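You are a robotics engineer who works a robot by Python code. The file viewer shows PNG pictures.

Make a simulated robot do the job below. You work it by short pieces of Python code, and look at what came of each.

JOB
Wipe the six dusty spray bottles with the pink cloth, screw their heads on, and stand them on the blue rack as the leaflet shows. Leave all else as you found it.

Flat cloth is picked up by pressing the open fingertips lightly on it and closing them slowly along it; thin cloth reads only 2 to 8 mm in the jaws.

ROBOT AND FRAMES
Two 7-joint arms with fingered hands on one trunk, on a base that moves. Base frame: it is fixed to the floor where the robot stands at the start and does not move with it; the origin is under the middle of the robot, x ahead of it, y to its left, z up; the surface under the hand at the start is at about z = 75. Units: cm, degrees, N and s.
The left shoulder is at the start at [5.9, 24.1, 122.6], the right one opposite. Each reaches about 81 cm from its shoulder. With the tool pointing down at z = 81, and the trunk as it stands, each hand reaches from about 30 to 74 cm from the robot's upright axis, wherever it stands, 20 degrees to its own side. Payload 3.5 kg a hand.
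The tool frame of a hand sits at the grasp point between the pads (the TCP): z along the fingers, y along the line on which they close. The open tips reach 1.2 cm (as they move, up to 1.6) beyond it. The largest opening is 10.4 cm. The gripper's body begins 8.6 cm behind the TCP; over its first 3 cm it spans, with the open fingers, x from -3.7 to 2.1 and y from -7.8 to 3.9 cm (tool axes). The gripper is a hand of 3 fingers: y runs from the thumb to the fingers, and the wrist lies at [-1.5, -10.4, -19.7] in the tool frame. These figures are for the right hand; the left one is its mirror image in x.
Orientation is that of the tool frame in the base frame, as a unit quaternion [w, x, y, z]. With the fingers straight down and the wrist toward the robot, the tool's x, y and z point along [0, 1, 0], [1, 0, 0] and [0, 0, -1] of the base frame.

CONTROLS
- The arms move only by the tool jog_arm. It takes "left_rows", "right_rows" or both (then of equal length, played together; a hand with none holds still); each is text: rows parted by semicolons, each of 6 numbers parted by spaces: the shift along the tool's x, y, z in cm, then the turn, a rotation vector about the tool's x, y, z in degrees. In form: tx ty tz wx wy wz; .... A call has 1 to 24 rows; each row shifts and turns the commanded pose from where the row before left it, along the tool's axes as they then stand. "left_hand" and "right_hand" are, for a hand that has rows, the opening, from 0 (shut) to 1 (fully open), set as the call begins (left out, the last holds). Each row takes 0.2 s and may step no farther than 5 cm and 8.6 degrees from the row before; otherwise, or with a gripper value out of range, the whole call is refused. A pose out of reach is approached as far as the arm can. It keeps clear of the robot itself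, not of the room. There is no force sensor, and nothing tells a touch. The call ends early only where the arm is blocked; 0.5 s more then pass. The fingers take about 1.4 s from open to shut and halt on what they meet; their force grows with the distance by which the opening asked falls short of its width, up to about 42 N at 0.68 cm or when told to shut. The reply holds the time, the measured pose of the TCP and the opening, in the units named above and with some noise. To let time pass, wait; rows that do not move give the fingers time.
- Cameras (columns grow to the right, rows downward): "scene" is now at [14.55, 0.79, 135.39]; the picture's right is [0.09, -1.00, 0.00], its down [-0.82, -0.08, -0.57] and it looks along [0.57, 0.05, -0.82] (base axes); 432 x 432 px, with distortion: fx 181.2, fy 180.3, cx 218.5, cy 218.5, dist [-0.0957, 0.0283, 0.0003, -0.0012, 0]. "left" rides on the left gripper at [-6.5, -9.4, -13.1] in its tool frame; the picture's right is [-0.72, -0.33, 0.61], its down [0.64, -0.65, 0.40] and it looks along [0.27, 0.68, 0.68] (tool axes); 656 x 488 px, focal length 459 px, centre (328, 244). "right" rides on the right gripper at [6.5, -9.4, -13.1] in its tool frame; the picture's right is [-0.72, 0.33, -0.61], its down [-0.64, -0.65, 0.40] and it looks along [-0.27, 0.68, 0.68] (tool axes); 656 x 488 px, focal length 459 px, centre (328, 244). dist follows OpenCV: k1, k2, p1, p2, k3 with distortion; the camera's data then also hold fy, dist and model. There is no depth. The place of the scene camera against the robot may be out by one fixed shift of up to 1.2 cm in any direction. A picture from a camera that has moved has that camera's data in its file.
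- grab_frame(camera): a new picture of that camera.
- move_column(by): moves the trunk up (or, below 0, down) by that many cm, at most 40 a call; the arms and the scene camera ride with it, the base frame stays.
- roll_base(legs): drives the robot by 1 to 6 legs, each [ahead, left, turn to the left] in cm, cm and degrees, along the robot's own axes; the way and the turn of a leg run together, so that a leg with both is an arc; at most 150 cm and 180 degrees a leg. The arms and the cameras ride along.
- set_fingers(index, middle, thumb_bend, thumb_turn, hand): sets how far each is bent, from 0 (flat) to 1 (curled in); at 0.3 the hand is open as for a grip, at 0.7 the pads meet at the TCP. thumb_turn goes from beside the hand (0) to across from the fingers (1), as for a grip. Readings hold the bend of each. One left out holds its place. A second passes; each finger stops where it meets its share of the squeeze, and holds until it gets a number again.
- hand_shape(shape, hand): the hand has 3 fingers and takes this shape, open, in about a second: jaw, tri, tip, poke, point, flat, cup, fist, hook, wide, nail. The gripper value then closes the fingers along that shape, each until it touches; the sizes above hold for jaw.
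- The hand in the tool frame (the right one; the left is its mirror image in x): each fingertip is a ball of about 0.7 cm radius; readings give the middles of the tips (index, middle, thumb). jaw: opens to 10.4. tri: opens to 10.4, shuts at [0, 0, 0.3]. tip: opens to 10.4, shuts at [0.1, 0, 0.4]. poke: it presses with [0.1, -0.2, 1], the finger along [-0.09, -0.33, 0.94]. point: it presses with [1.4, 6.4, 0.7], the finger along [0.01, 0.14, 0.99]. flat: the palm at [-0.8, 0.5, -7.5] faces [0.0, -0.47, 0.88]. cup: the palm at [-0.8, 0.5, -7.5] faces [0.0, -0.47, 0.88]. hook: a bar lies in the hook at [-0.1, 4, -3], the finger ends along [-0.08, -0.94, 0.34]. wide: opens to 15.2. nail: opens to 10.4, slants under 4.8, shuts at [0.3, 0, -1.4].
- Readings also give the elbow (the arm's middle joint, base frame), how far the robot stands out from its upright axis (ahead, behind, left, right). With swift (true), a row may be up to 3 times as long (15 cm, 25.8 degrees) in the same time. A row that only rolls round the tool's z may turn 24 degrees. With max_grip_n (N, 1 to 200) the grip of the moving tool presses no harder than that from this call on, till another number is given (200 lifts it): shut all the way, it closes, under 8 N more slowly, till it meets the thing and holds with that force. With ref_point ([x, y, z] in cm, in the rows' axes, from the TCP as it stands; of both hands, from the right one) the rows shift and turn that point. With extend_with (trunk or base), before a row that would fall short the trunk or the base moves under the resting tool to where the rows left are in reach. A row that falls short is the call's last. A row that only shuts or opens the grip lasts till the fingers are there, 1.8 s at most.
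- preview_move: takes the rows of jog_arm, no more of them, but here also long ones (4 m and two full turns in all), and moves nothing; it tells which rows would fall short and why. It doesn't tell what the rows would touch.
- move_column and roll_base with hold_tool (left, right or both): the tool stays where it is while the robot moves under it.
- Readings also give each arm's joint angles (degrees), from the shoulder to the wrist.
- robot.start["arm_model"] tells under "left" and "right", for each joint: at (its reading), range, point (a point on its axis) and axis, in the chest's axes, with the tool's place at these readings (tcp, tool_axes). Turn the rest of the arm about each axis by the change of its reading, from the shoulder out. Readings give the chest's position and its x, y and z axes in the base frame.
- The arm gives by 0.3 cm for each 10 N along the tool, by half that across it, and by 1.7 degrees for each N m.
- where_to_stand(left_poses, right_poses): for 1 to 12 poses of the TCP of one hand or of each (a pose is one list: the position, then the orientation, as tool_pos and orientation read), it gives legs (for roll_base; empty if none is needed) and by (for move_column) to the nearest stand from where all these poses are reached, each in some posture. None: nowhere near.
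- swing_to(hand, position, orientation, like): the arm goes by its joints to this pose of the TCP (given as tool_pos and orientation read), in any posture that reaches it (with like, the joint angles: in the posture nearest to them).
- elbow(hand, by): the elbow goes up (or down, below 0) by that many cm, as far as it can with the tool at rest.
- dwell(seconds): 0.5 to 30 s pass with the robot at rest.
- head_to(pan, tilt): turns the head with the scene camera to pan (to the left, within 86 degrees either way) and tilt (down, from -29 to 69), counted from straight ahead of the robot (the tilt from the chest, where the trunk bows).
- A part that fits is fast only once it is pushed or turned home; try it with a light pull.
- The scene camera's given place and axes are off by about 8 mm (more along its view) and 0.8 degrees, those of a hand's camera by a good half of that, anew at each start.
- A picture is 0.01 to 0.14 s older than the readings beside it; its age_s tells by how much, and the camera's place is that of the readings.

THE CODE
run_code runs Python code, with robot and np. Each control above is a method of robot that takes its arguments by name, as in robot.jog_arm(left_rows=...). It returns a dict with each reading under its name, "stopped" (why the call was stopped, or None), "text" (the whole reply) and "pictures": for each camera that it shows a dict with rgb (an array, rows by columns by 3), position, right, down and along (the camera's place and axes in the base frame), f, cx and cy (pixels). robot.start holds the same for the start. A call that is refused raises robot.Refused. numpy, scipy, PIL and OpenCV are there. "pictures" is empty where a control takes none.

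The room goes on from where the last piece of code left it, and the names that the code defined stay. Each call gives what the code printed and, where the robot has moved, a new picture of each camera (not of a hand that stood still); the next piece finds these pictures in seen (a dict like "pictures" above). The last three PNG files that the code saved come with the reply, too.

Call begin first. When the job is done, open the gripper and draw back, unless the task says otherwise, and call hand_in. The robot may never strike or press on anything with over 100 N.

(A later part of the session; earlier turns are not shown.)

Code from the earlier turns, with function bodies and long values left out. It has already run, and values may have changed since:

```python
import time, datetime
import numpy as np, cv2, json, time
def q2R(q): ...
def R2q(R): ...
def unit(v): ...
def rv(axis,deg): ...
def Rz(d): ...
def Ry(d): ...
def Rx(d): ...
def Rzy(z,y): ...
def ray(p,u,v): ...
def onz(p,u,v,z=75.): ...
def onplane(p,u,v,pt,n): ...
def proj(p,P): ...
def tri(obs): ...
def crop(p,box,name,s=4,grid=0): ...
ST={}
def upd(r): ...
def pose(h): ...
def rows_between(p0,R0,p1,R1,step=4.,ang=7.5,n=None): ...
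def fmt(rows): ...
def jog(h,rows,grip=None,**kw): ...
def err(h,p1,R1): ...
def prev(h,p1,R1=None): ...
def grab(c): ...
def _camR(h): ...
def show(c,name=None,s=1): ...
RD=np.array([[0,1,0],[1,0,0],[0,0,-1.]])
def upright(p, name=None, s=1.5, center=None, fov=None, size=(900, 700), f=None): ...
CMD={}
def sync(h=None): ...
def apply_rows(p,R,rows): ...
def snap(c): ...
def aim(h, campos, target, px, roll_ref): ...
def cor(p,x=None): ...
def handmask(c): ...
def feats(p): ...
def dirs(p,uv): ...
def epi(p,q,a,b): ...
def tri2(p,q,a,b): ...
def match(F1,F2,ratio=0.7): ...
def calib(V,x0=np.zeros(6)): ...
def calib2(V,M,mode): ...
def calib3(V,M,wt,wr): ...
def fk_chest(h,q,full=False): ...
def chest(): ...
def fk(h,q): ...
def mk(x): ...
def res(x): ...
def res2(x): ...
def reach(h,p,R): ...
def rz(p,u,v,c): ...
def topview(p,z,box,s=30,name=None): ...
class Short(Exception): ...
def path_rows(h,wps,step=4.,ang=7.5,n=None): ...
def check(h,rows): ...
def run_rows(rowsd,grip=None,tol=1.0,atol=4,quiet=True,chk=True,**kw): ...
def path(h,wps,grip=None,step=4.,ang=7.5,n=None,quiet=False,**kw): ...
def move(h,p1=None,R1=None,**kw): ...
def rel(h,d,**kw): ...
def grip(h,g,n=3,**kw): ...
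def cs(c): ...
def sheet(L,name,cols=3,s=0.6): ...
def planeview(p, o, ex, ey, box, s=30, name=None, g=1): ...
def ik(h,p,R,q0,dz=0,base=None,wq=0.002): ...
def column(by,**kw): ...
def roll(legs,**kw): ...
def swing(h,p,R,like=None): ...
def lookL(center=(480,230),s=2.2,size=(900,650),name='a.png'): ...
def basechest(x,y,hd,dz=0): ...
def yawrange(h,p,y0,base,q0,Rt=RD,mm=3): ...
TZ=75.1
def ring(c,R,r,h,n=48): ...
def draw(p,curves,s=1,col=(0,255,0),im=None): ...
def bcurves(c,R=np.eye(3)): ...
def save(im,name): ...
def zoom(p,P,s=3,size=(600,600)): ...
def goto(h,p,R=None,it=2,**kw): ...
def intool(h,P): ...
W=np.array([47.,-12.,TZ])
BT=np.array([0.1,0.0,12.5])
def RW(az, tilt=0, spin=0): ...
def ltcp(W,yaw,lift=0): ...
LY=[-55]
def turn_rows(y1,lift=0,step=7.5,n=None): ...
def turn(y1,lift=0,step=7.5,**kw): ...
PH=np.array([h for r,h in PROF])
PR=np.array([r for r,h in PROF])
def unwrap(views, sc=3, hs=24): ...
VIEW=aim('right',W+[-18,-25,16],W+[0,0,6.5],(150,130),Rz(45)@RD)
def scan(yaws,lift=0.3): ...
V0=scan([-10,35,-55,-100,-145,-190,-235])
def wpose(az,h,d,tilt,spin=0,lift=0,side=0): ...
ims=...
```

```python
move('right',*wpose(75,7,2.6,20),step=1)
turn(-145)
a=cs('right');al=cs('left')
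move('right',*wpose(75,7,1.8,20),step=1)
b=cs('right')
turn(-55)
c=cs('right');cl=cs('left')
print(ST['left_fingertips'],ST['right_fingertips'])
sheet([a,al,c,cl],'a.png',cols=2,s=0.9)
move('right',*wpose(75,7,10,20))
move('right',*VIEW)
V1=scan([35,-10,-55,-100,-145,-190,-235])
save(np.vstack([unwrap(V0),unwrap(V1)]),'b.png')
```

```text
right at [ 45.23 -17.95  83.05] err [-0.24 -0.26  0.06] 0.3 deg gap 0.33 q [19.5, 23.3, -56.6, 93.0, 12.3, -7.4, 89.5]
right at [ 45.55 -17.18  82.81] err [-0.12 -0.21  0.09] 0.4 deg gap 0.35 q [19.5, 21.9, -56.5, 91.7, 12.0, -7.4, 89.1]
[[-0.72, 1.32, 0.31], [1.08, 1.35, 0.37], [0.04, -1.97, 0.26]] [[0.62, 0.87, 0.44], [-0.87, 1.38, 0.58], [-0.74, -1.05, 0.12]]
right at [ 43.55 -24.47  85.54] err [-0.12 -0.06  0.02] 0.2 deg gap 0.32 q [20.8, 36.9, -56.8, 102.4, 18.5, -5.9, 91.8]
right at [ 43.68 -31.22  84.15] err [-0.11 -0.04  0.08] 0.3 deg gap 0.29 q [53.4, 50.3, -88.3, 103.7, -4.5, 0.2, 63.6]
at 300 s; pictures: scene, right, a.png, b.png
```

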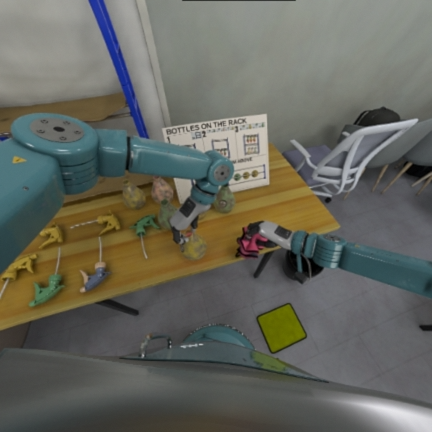

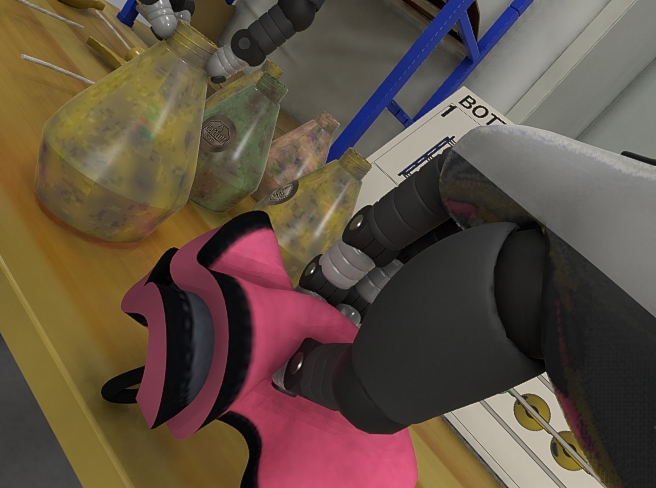

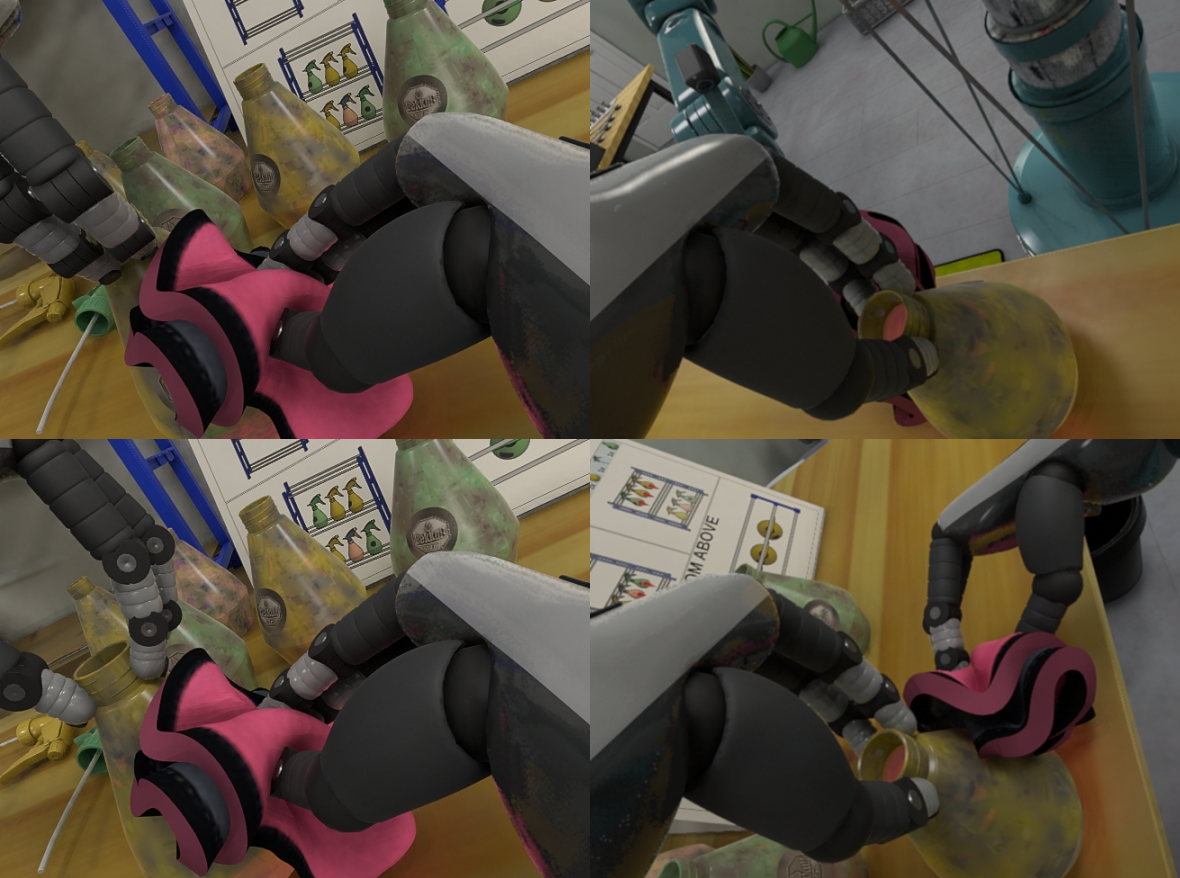

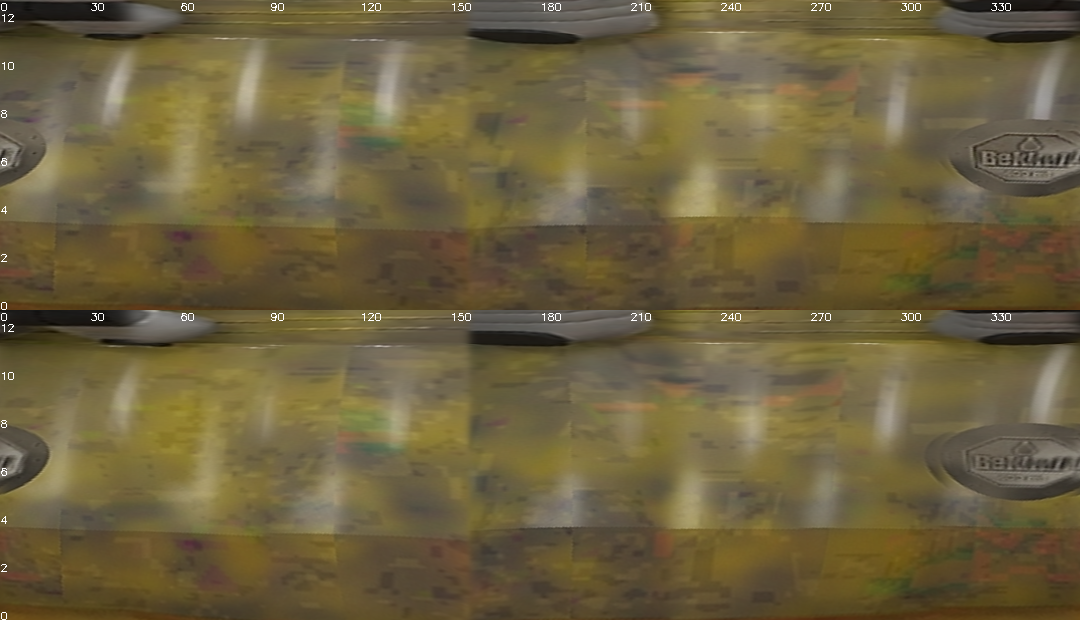

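```python
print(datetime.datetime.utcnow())
def dustmap(V):
    im=unwrap(V).astype(float); s=cv2.GaussianBlur(im,(0,0),4)
    return s[...,2]/(s[...,0]+1)
turn(-145,0)
move('right',*wpose(75,7,10,20))
move('right',*wpose(75,7,1.4,20),step=2)
for i in range(3):
    turn(-55); turn(-145)
    print(pose('right')[0]-CMD['right'][0],ST['left_fingertips'],ST['right_fingertips'],ST['right_finger_gap'])
turn(-55)
c=cs('right');cl=cs('left')
sheet([c,cl],'a.png',cols=2,s=0.9)
move('right',*wpose(75,7,10,20))
move('right',*VIEW)
V2=scan([35,-10,-55,-100,-145,-190,-235])
save(np.vstack([unwrap(V0),unwrap(V2)]),'b.png')
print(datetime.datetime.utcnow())
```

```text
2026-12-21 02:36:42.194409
right at [ 43.62 -24.65  85.59] err [-0.05 -0.24  0.07] 0.3 deg gap 0.11 q [21.2, 37.2, -56.9, 102.5, 21.9, -6.1, 88.9]
right at [ 45.76 -17.05  82.58] err [-0.01 -0.45  0.  ] 0.3 deg gap 0.11 q [19.6, 21.3, -56.2, 91.4, 16.7, -7.9, 83.9]
[-0.07 -0.35 -0.07] [[-0.54, 1.35, 0.43], [1.12, 1.19, 0.27], [-0.27, -2.02, 0.32]] [[0.59, 0.7, 0.36], [-1.5, 1.12, 0.53], [-0.8, -1.11, 0.22]] 0.11
[-0.09 -0.37 -0.05] [[-0.62, 1.36, 0.43], [1.16, 1.2, 0.3], [-0.02, -1.93, 0.32]] [[0.59, 0.7, 0.36], [-1.5, 1.12, 0.53], [-0.8, -1.11, 0.22]] 0.11
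[-0.08 -0.36 -0.04] [[-0.74, 1.38, 0.4], [1.1, 1.32, 0.27], [-0.07, -1.95, 0.35]] [[0.59, 0.7, 0.36], [-1.5, 1.12, 0.53], [-0.8, -1.11, 0.22]] 0.11
right at [ 43.51 -24.45  85.62] err [-0.16 -0.04  0.1 ] 0.4 deg gap 0.11 q [20.7, 36.9, -56.3, 102.7, 23.5, -6.5, 86.7]
right at [ 43.99 -31.11  84.05] err [ 0.2   0.07 -0.02] 0.1 deg gap 0.06 q [53.8, 50.1, -88.5, 103.8, 0.7, -0.2, 58.5]
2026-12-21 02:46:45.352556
at 354 s; pictures: scene, a.png, b.png
```

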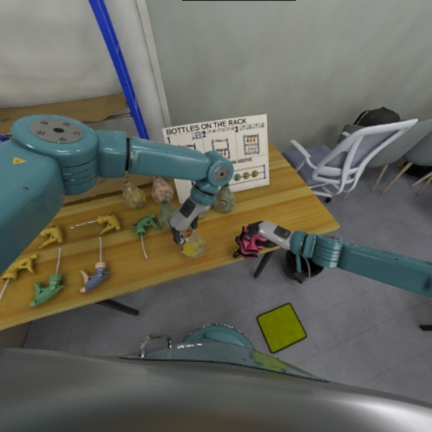

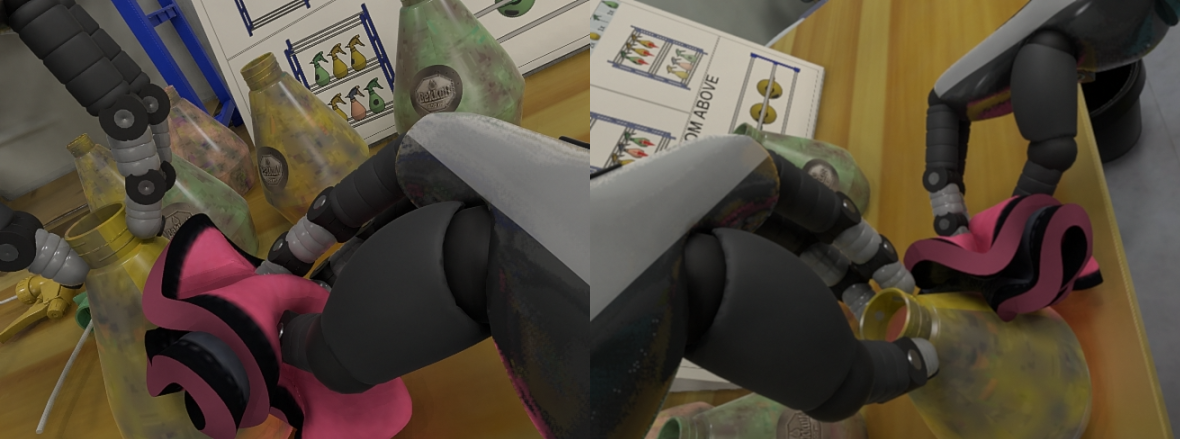

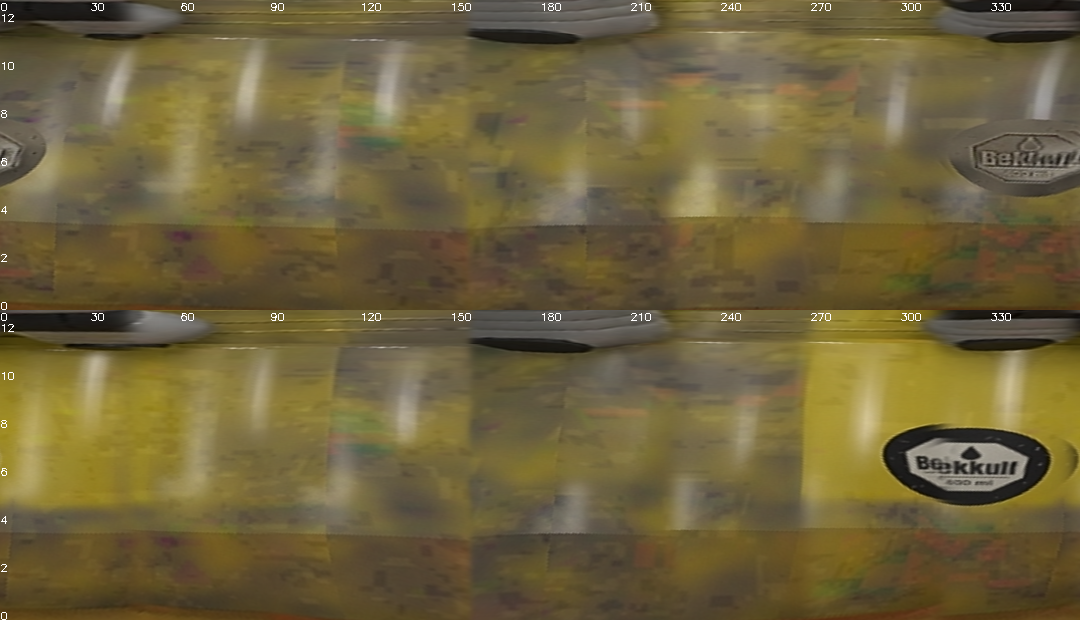

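```python
lib11=r'''
_hh=np.linspace(0,11.5,116); _rr=np.interp(_hh,PH,PR)
def wp(az,h,c,tilt=12,lift=0):
    # right TCP at height h such that nearest fingertip ball clears the bottle by c
    R=RW(az,tilt); u=Rz(az)@np.array([1.,0,0]); T=np.array(ST['right_fingertips'])@R.T
    lo,hi=1.,25.
    for i in range(25):
        m=(lo+hi)/2; P=-u*m+[0,0,h]+T
        d=np.min(np.hypot(np.linalg.norm(P[:,:2],axis=1)[:,None]-_rr,P[:,2:3]-_hh))-0.7
        inside=np.any(np.linalg.norm(P[:,:2],axis=1)<np.interp(P[:,2],PH,PR))
        if d<c or inside: lo=m
        else: hi=m
    return W+[0,0,h+lift]-u*hi,R
def wipe(hs,yaws,az=75,c=0.4,tilt=12,**kw):
    azs=az if np.ndim(az) else [az]*len(hs)
    rr=path_rows('right',[wp(a,h,c,tilt) for a,h in zip(azs,hs)],n=1)[0]
    lr=path_rows('left',[ltcp(W,y) for y in yaws],n=1)[0]
    r=run_rows({'right':rr,'left':lr},**kw); LY[0]=yaws[-1]
    print('t',ST['time'],'Rerr',pose('right')[0]-CMD['right'][0],'Lerr',pose('left')[0]-CMD['left'][0],'L',ST['left_finger_gap'],ST['left_fingertips'],'R',ST['right_finger_gap'],ST['right_fingertips'])
    return r
def now(): return datetime.datetime.utcnow().strftime('%H:%M:%S')
'''
open('/workdir/lib11.py','w').write(lib11); exec(lib11)
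print(now())
turn(-235,0)
move('right',*wp(75,7,4))
sync(); print(now())
move('right',*wp(75,8,0.4),step=2)
hs=[6.5,5,3.6,5,6.5,8]*4
wipe(hs,np.linspace(-235,-215,24))
print(now())
c=cs('right');cl=cs('left')
sheet([c,cl],'a.png',cols=2,s=0.9)
move('right',*wp(75,8,8)); move('right',*VIEW)
v=scan([-235])
save(np.hstack([zoom(V2[-1][0],W+[0,0,6],s=2.2,size=(500,600))['rgb'],zoom(v[0][0],W+[0,0,6],s=2.2,size=(500,600))['rgb']]),'b.png')
print(now())
```

```text
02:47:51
right at [ 44.79 -20.87  82.09] err [ 0.14 -0.08 -0.01] 0.3 deg gap 0.06 q [22.2, 27.6, -61.4, 86.3, 25.2, 8.9, 86.0]
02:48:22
right at [ 45.73 -16.83  82.96] err [-0.05 -0.26 -0.14] 0.3 deg gap 0.06 q [20.7, 21.2, -58.7, 86.4, 24.0, 3.4, 82.5]
t 364.7 Rerr [-0.32  0.05 -0.1 ] Lerr [-0.09  0.15  0.35] L 1.69 [[-0.62, 1.42, 0.39], [1.09, 1.29, 0.22], [-0.11, -1.84, 0.36]] R 0.05 [[0.85, 0.75, 0.42], [-0.79, 1.31, 0.52], [-0.61, -1.01, 0.19]]
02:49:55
right at [ 43.45 -24.3   83.1 ] err [-0.21  0.17 -0.  ] 0.3 deg gap 0.05 q [23.4, 35.1, -63.6, 90.5, 30.0, 11.4, 85.5]
right at [ 43.71 -31.19  84.  ] err [-0.08 -0.01 -0.07] 0.3 deg gap 0.02 q [53.5, 50.0, -88.5, 103.6, -1.2, 0.4, 60.4]
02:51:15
at 373 s; pictures: scene, a.png, b.png
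```

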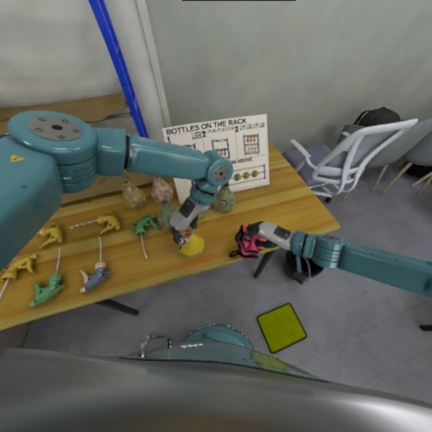

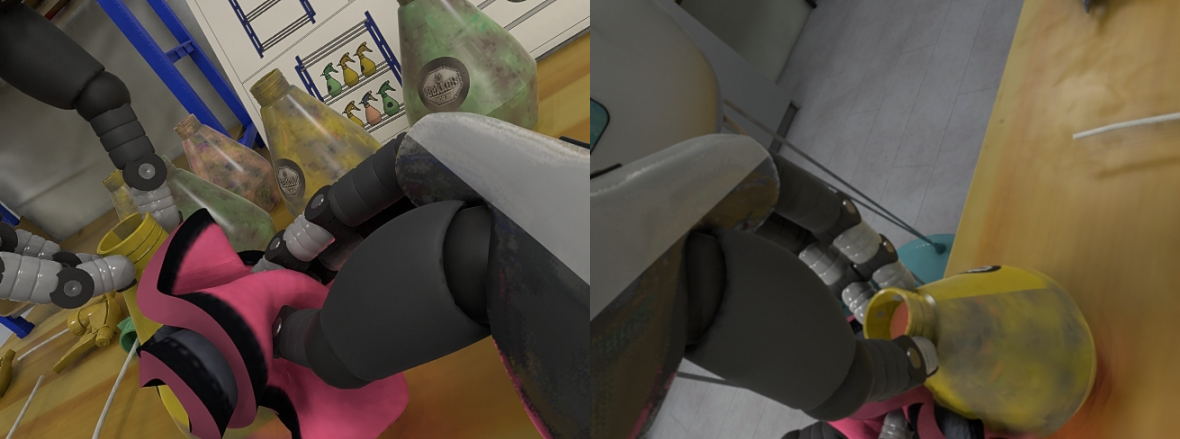

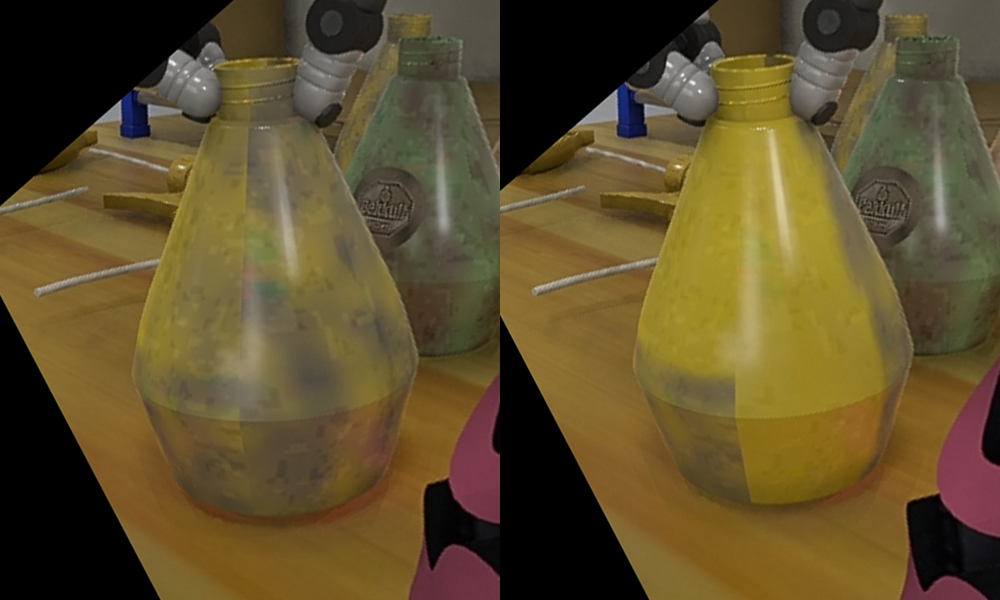

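```python
def sweep(y0,y1,a0,a1,n,c=0.4,tilt=14,pat=(5.8,3.3,5.8,8.3)):
    hs=[pat[i%len(pat)] for i in range(n)]; ys=np.linspace(y0,y1,n); azs=np.linspace(a0,a1,n)
    for i in range(0,n,24): wipe(hs[i:i+24],ys[i:i+24],azs[i:i+24],c,tilt)
print(now())
turn(-235,0)
path('right',[wp(90,8.3,6,14),wp(100,8.3,4,14)])
check('right',path_rows('right',[wp(100,3.3,0.4,14),wp(75,3.3,0.4,14),wp(50,3.3,0.4,14),wp(50,8.3,0.4,14)])[0])
sync()
move('right',*wp(100,8.3,0.4,14),step=2)
sweep(-235,45,100,50,144)
print(now())
c=cs('right');cl=cs('left')
sheet([c,cl],'a.png',cols=2,s=0.9)
```

```text
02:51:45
right at [ 48.33 -20.5   83.42] err [-0.17 -0.01  0.02] 0.2 deg gap 0.03 q [60.4, 21.5, -104.6, 61.2, 22.2, 35.8, 116.9]
right at [ 47.97 -16.95  83.35] err [ 0.15 -0.31 -0.05] 0.4 deg gap 0.03 q [58.9, 18.9, -103.0, 63.1, 22.8, 30.8, 115.0]
t 384.6 Rerr [ 0.23 -0.06  0.14] Lerr [0.06 0.13 0.02] L 1.76 [[-0.62, 1.45, 0.31], [1.12, 1.23, 0.26], [-0.02, -1.89, 0.3]] R 0.02 [[0.65, 0.74, 0.37], [-0.76, 1.25, 0.59], [-0.7, -1.01, 0.22]]
t 390.1 Rerr [-0.05 -0.04  0.04] Lerr [0.07 0.13 0.02] L 1.65 [[-0.66, 1.31, 0.32], [1.12, 1.23, 0.26], [0.13, -1.91, 0.31]] R 0.02 [[0.65, 0.74, 0.37], [-0.76, 1.25, 0.59], [-0.7, -1.01, 0.22]]
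t 395.5 Rerr [ 0.02 -0.22 -0.07] Lerr [0.24 0.06 0.07] L 1.57 [[-0.66, 1.31, 0.32], [1.09, 1.18, 0.4], [0.22, -1.83, 0.26]] R 0.02 [[0.65, 0.74, 0.37], [-0.78, 1.26, 0.66], [-0.82, -0.87, 0.25]]
t 400.9 Rerr [-0.2  -0.39  0.09] Lerr [ 0.33  0.25 -0.1 ] L 1.35 [[-0.61, 1.21, 0.41], [1.19, 1.07, 0.33], [0.21, -1.74, 0.26]] R 0.02 [[0.72, 0.62, 0.39], [-0.79, 1.29, 0.65], [-0.82, -0.87, 0.25]]
t 406.2 Rerr [-0.01 -0.17 -0.11] Lerr [0.21 0.28 0.02] L 1.5 [[-0.68, 1.19, 0.33], [1.12, 1.3, 0.41], [0.55, -1.71, 0.14]] R 0.02 [[0.72, 0.62, 0.39], [-0.79, 1.29, 0.65], [-0.8, -0.81, 0.23]]
Traceback (most recent call last):
  File "code51", line 11, in <module>
    sweep(-235,45,100,50,144)
    ~~~~~^^^^^^^^^^^^^^^^^^^^
  File "code51", line 4, in sweep
    for i in range(0,n,24): wipe(hs[i:i+24],ys[i:i+24],azs[i:i+24],c,tilt)
                            ~~~~^^^^^^^^^^^^^^^^^^^^^^^^^^^^^^^^^^^^^^^^^^
Short: chunk 0: right hand would fall short: row 15 (row 15: the arm would meet the robot's body; short by 1.5 cm and 0.0 degrees; another posture of the arm reaches the last pose; with extend_with the robot looks for a place from which the rows are in reach)
left fingertips at the last pose, as now bent (base frame): [[48.4, -11.5, 87.0], [47.2, -10.2, 86.9], [45.5, -12.6, 87.1]]
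right fingertips at the last pose, as now bent (base frame): [[44.9, -15.7, 84.0], [45.4, -16.1, 82.5], [43.4, -15.1, 82.6]]
at 407 s; pictures: scene, right, left
```

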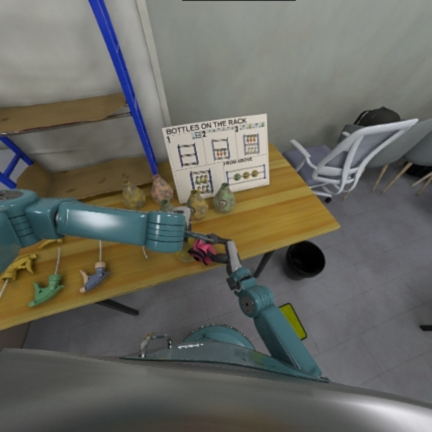

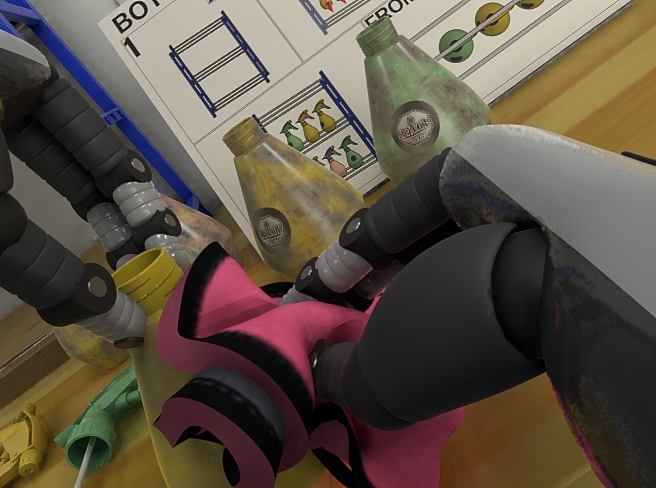

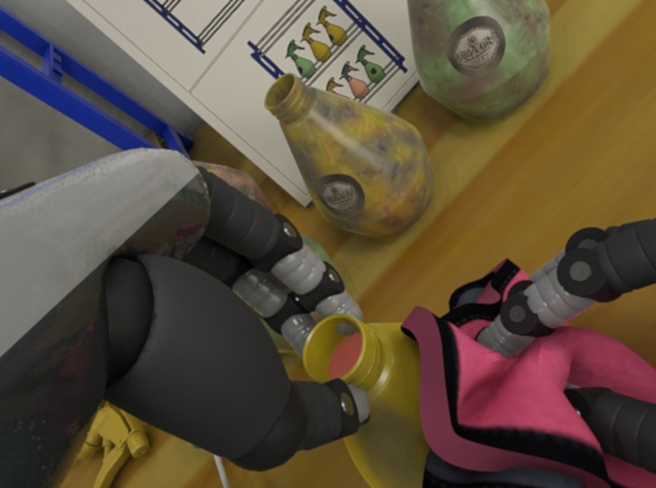

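```python
print(now(),LY)
sweep(0,55,60,60,24)
move('right',*wp(65,8.3,8,14)); move('right',*VIEW)
V3=scan([55,-17,-90,-162,-235])
save(unwrap(V3),'b.png')
sheet([zoom(v[0],v[1]+[0,0,6],s=1.6,size=(280,400)) for v in V3],'a.png',cols=5,s=1)
print(now(),ST['left_fingertips'],ST['right_fingertips'])
```

```text
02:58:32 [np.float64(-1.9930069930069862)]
t 411.9 Rerr [ 0.05 -0.39 -0.11] Lerr [0.22 0.2  0.15] L 1.5 [[-0.68, 1.19, 0.33], [1.07, 1.58, 0.43], [0.67, -1.63, 0.14]] R 0.02 [[0.72, 0.62, 0.39], [-0.7, 1.42, 0.66], [-0.88, -0.78, 0.19]]
right at [ 41.53 -23.59  83.43] err [-0.    0.13  0.03] 0.4 deg gap 0.02 q [0.9, 25.0, -40.4, 100.5, 41.2, -1.0, 55.2]
right at [ 43.88 -31.31  84.1 ] err [ 0.09 -0.13  0.03] 0.3 deg gap 0.02 q [53.4, 50.0, -88.3, 103.4, 20.0, 0.4, 38.8]
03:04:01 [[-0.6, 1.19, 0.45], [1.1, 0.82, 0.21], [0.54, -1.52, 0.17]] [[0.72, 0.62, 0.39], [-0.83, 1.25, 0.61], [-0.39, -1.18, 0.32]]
at 437 s; pictures: scene, right, left, b.png, a.png
```

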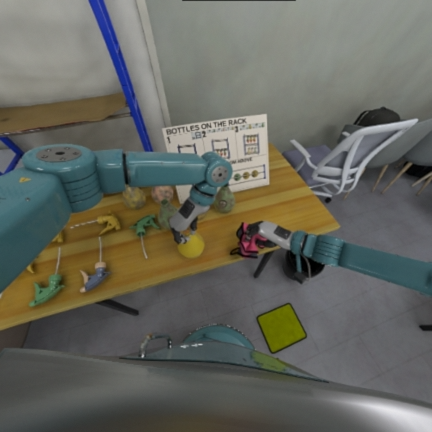

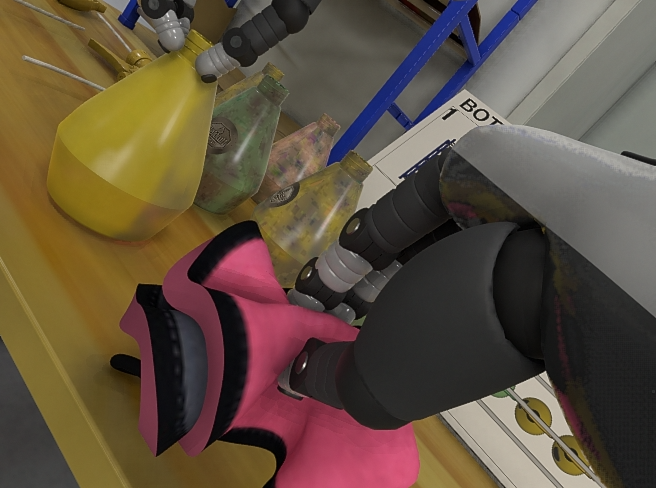

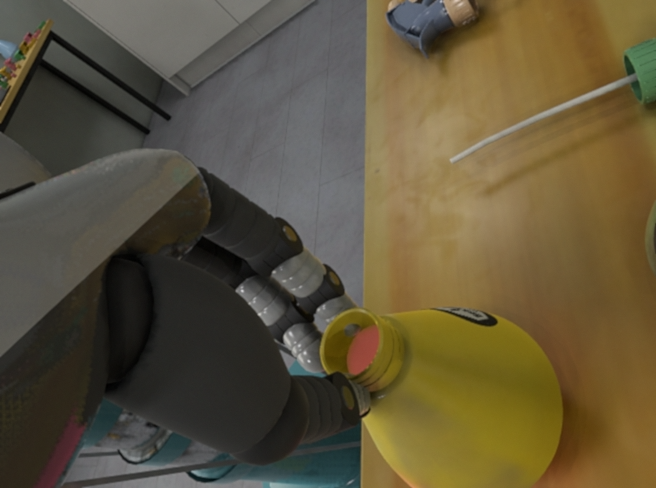

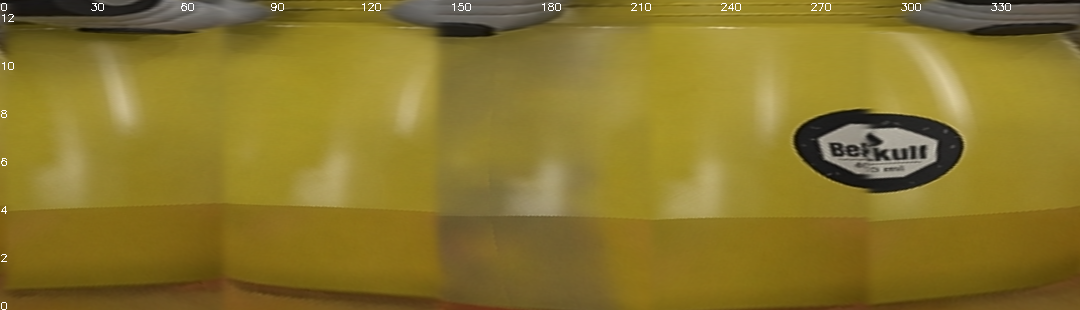

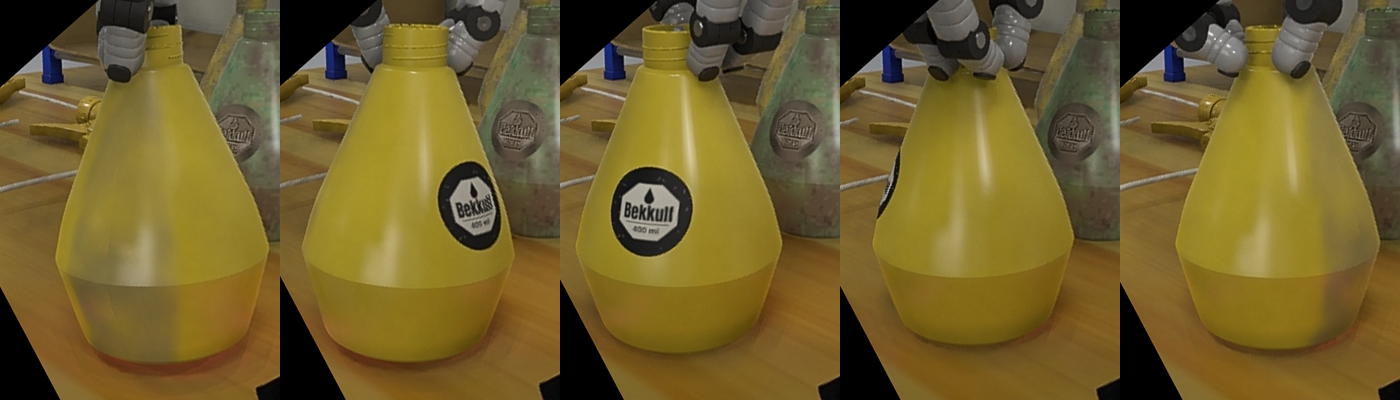

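```python
lib12=r'''
from scipy.ndimage import map_coordinates
def grads(p):
    im=cv2.GaussianBlur(p['rgb'].astype(np.float32),(0,0),0.9)
    return np.stack([cv2.Sobel(im,cv2.CV_32F,1,0)/8,cv2.Sobel(im,cv2.CV_32F,0,1)/8],-1)
def edgescore(G,px,cap=8):
    t=np.gradient(px,axis=0); t/=np.linalg.norm(t,axis=1,keepdims=True)+1e-9
    n=np.column_stack([-t[:,1],t[:,0]]); X=px[:,0].astype(np.float32)[None];Y=px[:,1].astype(np.float32)[None]
    gx=cv2.remap(G[0],X,Y,cv2.INTER_LINEAR)[0];gy=cv2.remap(G[1],X,Y,cv2.INTER_LINEAR)[0]
    e=np.linalg.norm(gx*n[:,:1]+gy*n[:,1:],axis=1)
    return np.minimum(e,cap).mean()
def findmouth(p,c0,rng=1.2,z=None,r=(1.33,1.13)):
    z=TZ+12.9 if z is None else z
    g=grads(p); G=(np.ascontiguousarray(g[...,0]),np.ascontiguousarray(g[...,1]))
    rings=[ring([0,0,0],np.eye(3),rr,0) for rr in r]
    def sc(x,y): return sum(edgescore(G,proj(p,rg+[x,y,z])) for rg in rings)
    best=max(((sc(c0[0]+a,c0[1]+b),c0[0]+a,c0[1]+b) for a in np.arange(-rng,rng+.01,0.08) for b in np.arange(-rng,rng+.01,0.08)))
    best=max(((sc(best[1]+a,best[2]+b),best[1]+a,best[2]+b) for a in np.arange(-.08,.081,0.02) for b in np.arange(-.08,.081,0.02)))
    return np.array([best[1],best[2],z-12.9]),best[0]
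def pic(c):
    p=dict(grab(c)); p['cam']=c
    if c!='scene': p['tool']=pose(c)
    return cor(p)
'''
open('/workdir/lib12.py','w').write(lib12); exec(lib12)
turn(-235,0)
grip('left',0.5,n=4)
turn(-175,0.2,step=8)
a=cs('left'); c,s_=findmouth(a,W); print(c,s_)
save(draw(a,bcurves(c),s=1.5),'a.png'); print(now())
```

```text
left gap 5.07 tips [[-0.62, 3.17, 0.41], [1.12, 3.32, 0.46], [-0.03, -3.38, 0.26]] bend [0.51, 0.5, 0.52, 1.0]
[ 46.78 -12.76  75.1 ] 6.0657471312052
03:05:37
at 443 s; pictures: scene, left, a.png
```

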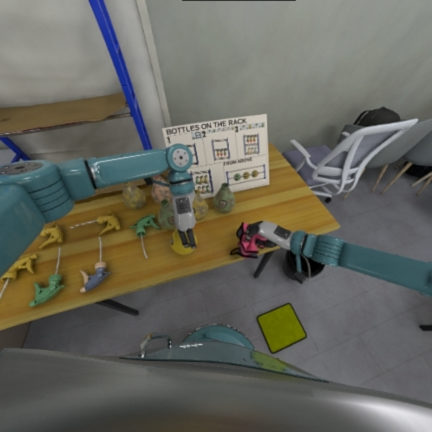

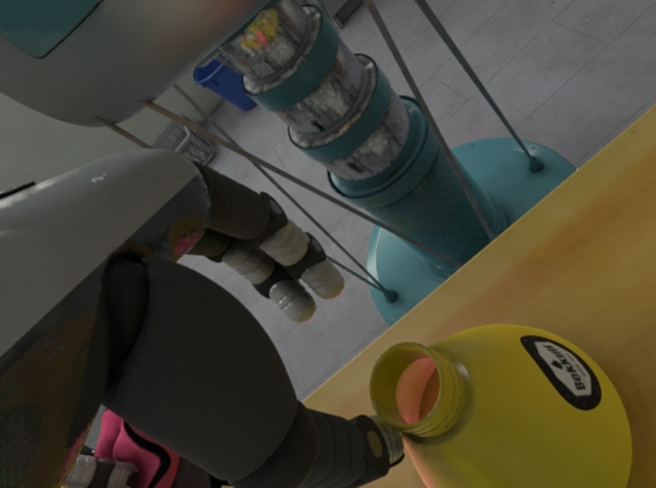

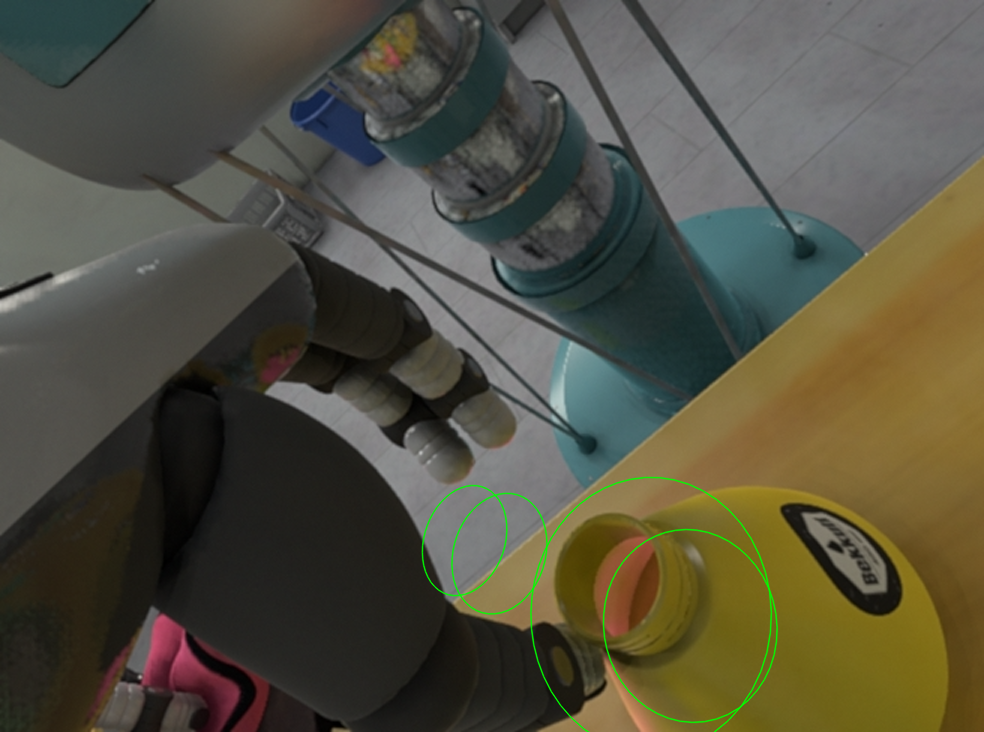

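```python
c0=onz(a,405,388,88); c,s_=findmouth(a,c0,0.5); print(c0,c,s_,intool('left',c+[0,0,12.9]))
pr=pic('right')
sheet([draw(a,bcurves(c)),draw(pr,bcurves(c))],'a.png',cols=2,s=1)
```

```text
[49.62 -9.61 88.  ] [49.5  -9.59 75.1 ] 12.636861873833798 [-1.96 -2.67 -0.54]
at 443 s; pictures: a.png
```

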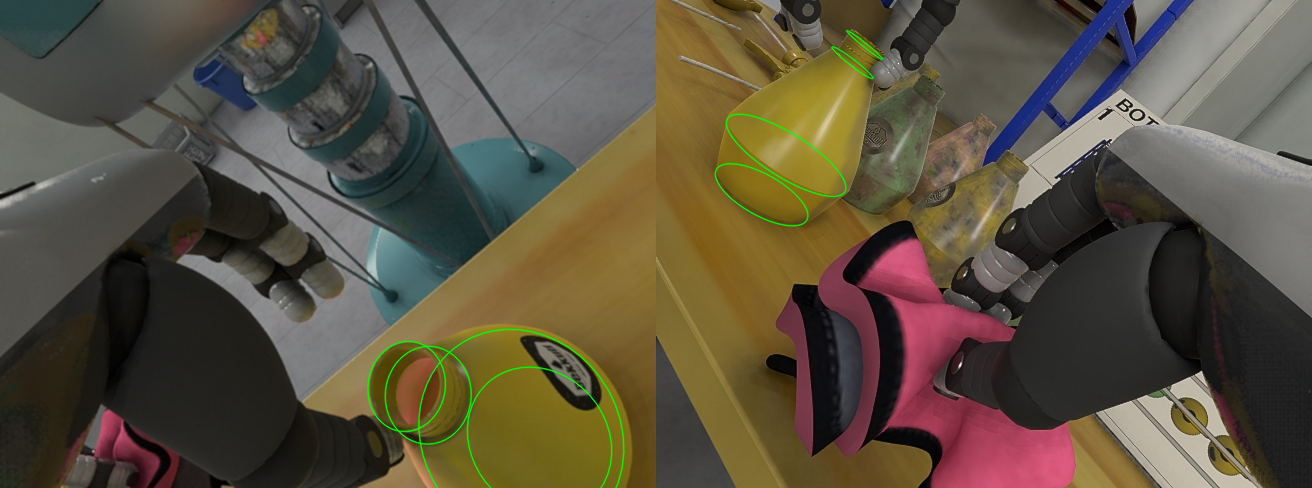

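```python
lab=onz(a,561,371,TZ+6.4)-c; laz=np.degrees(np.arctan2(lab[1],lab[0])); print(lab,laz,'dust az',laz-118)
def neckgrip(c,yaw,force=12,up=2.5):
    R=Rz(yaw)@RD; tgt=c+[0,0,12.5]-R@[0.25,0.0,0]
    move('left',tgt+[0,0,up],R,quiet=True); sync('left')
    move('left',tgt,R,step=1.5,quiet=True)
    a=cs('left'); c2,s_=findmouth(a,c,0.6); e=intool('left',c2+[0,0,12.5]); print('neck in tool',e,s_)
    if s_<7: save(draw(a,bcurves(c2)),'a.png'); raise Short('mouth not found')
    if abs(e[0]-0.25)>0.15 or abs(e[1])>0.3 or abs(e[2])>0.2:
        sync('left'); move('left',c2+[0,0,12.5]-R@[0.25,0.0,0],R,quiet=True)
    grip('left',0.0,n=5,max_grip_n=force); LY[0]=yaw
    return a,c2
rel('left',[0,0,2.5],quiet=True)
a,c2=neckgrip(c,-175)
b=pic('left')
sheet([draw(a,bcurves(c2)),draw(b,bcurves(c2))],'a.png',cols=2,s=1)
```

```text
[-0.12  3.5   6.4 ] 91.89368005661316 dust az -26.106319943386836
neck in tool [0.41 0.08 0.15] 15.071677767207515
left gap 2.03 tips [[-0.63, 1.56, 0.23], [1.09, 1.69, 0.41], [-0.01, -1.84, 0.32]] bend [0.64, 0.63, 0.62, 1.0]
at 450 s; pictures: scene, left, a.png
```

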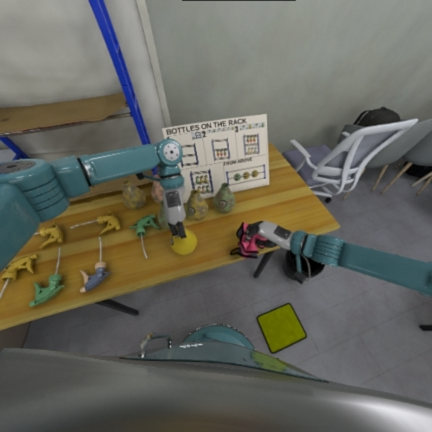

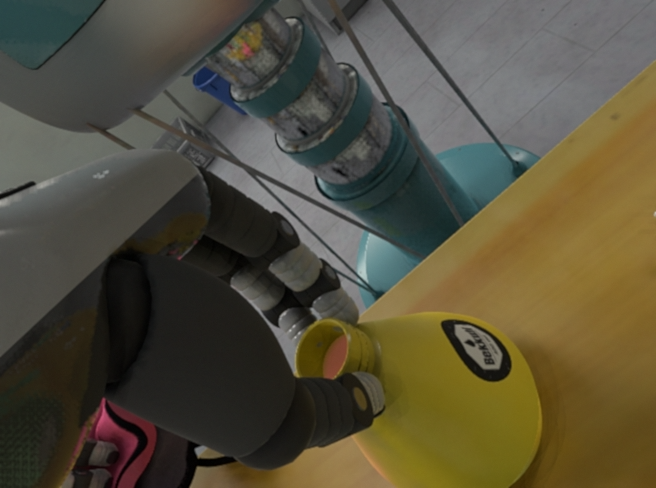

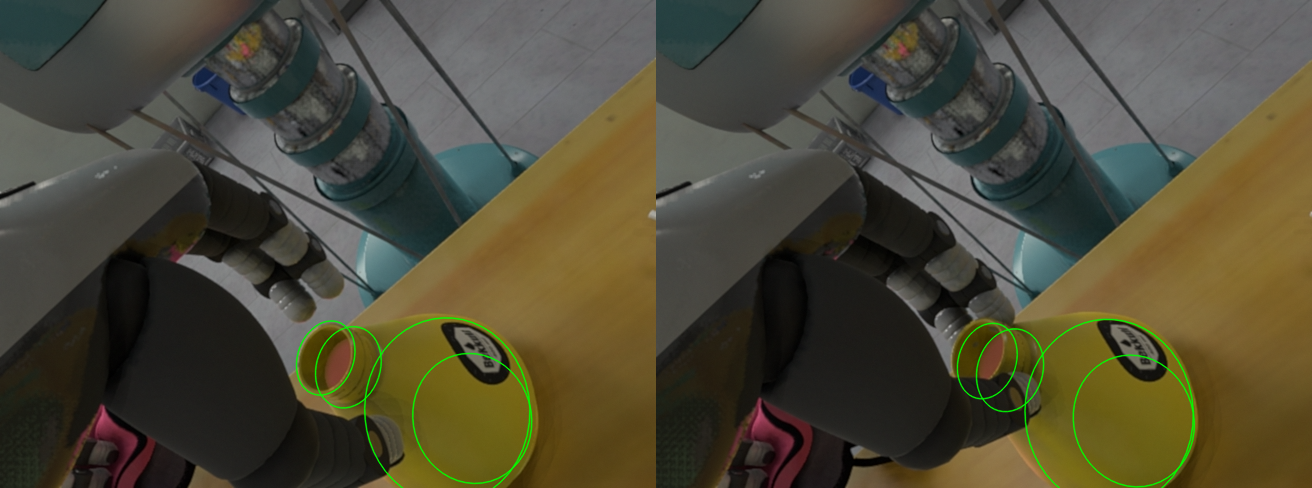

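```python
BT=np.array([0.25,0,12.5])
move('left',*ltcp(W,-175,0.3),quiet=True); turn(-225,0.3); sync('left'); turn(-226,0)
path('right',[wp(90,8.3,6,14),wp(98,8.3,0.4,14)],quiet=True,step=3)
sweep(-226,-238,100,90,36)
move('right',*wp(80,8.3,8,14),quiet=True); move('right',*VIEW,quiet=True)
V3=scan([-238,-160,-80,0],0.3)
save(unwrap(V3),'b.png')
sheet([zoom(v[0],v[1]+[0,0,6],s=1.6,size=(280,400)) for v in V3],'a.png',cols=5,s=1)
print(now(),ST['left_fingertips'],ST['right_fingertips'])
```

```text
t 464.3 Rerr [ 0.09 -0.28 -0.14] Lerr [0.1  0.23 0.16] L 1.97 [[-0.62, 1.44, 0.45], [1.11, 1.67, 0.41], [0.01, -1.8, 0.26]] R 0.02 [[0.58, 0.58, 0.35], [-0.66, 1.24, 0.57], [-0.95, -0.98, 0.21]]
t 467.9 Rerr [ 0.22 -0.37  0.1 ] Lerr [0.04 0.27 0.14] L 2.06 [[-0.56, 1.51, 0.28], [1.03, 1.71, 0.26], [0.01, -1.8, 0.26]] R 0.02 [[0.58, 0.58, 0.35], [-0.73, 1.3, 0.69], [-0.86, -0.86, 0.25]]
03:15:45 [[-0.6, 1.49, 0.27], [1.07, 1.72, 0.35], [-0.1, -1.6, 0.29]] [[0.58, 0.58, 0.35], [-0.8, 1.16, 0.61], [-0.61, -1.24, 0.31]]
at 490 s; pictures: scene, left, b.png, a.png
```

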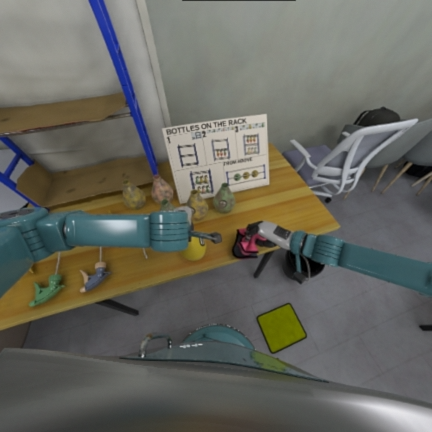

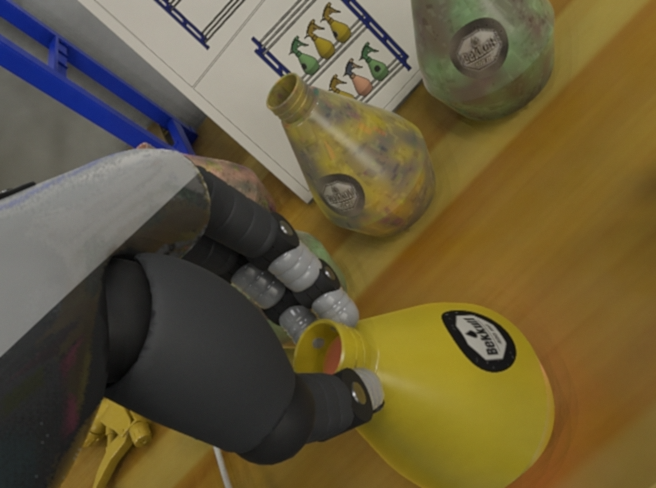

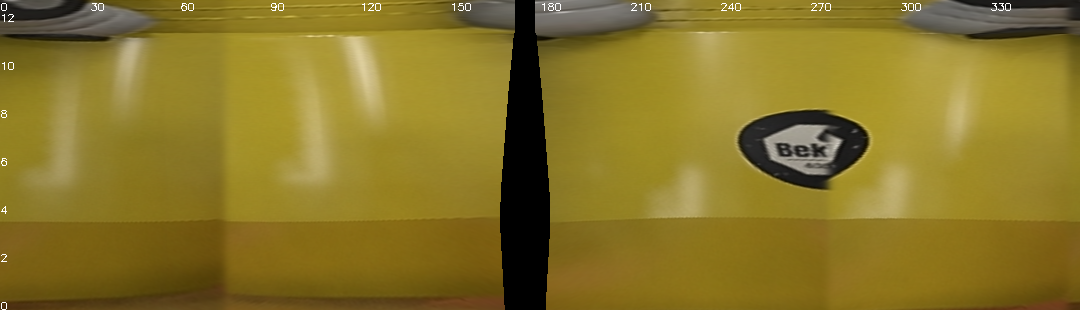

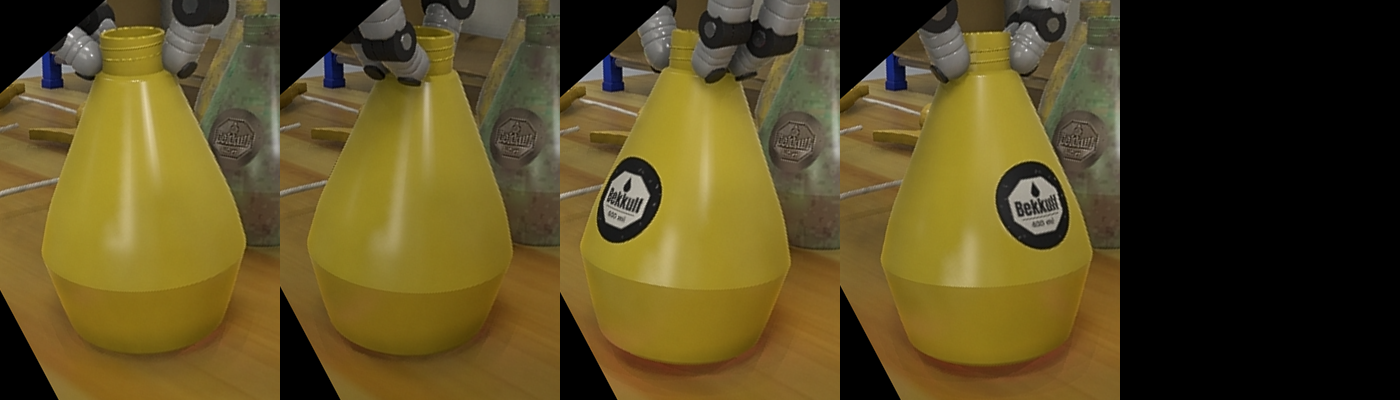

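```python
turn(-40,0.5)
Rt=rv([np.cos(np.radians(-35)),np.sin(np.radians(-35)),0],-45)@Rz(-40)@RD
print(Rt[:,2])
move('left',[50,-11,99],Rt,step=3)
pr=cs('right'); save(pr['rgb'],'a.png')
```

```text
[-0.41 -0.58 -0.71]
left at [ 49.91 -10.68  98.89] err [-0.09  0.32 -0.11] 0.6 deg gap 1.98 q [68.7, 66.0, -78.8, 112.5, 109.0, -28.8, 14.4]
at 501 s; pictures: scene, left, a.png
```

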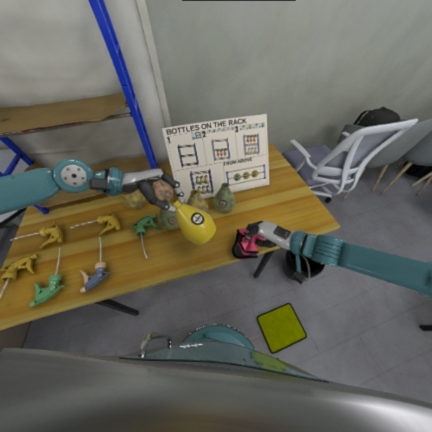

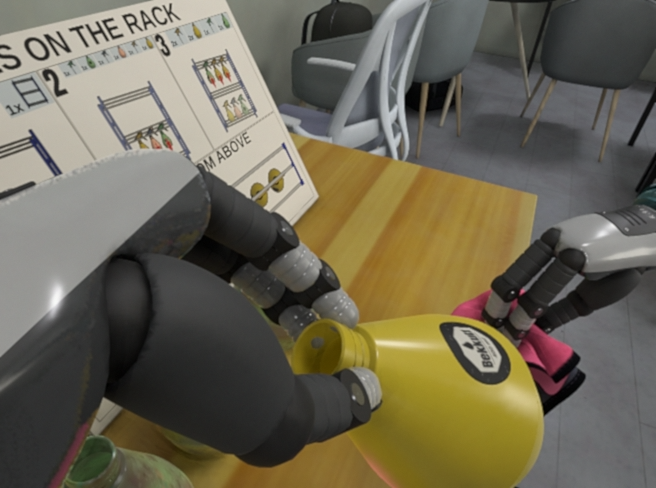

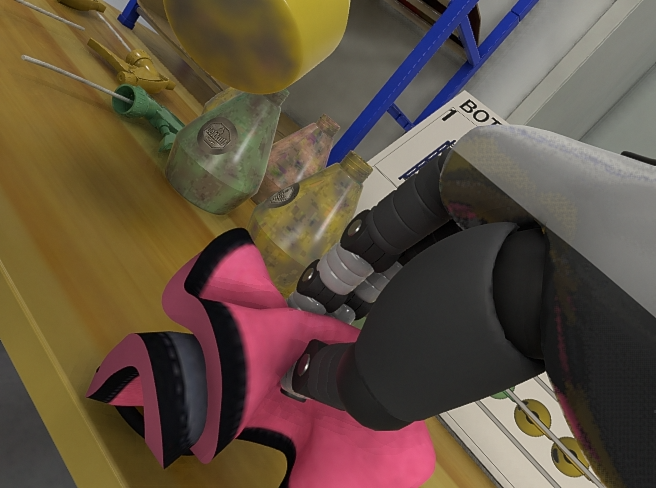

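```python
Q=np.array([47.,-15.,86.])
RB=RW(72,-20); AX=RB[:,2]
RLB=Rzy(-AX,RB[:,1])
LB=Q-RLB@BT
print(LB,ik('left',LB,RLB,ST['left_joint angles']),ik('right',Q-AX*2,RB,[20,20,-60,80,20,20,80]))
move('left',LB,RLB,step=3)
pr=cs('right'); pl=pic('left')
Rb=Rzy(AX,RB[:,1])
sheet([draw(pr,bcurves(Q,Rb)),draw(pl,bcurves(Q,Rb))],'a.png',cols=2,s=1)
```

```text
[50.6  -3.91 90.51] (array([ -0.49,  36.32,  -0.84,  99.49, 104.66, -49.87,   1.96]), np.float64(0.0005426948891040052), 44.50915385409036) (array([ 26.36,  10.52, -70.25,  56.72,  33.3 ,  49.13,  96.82]), np.float64(0.00046604634433311385), 33.51525203372363)
left at [50.49 -3.65 90.38] err [-0.11  0.26 -0.13] 0.6 deg gap 2.0 q [15.4, 63.7, -41.0, 99.0, 157.6, -26.5, -32.2]
at 509 s; pictures: scene, left, a.png
```

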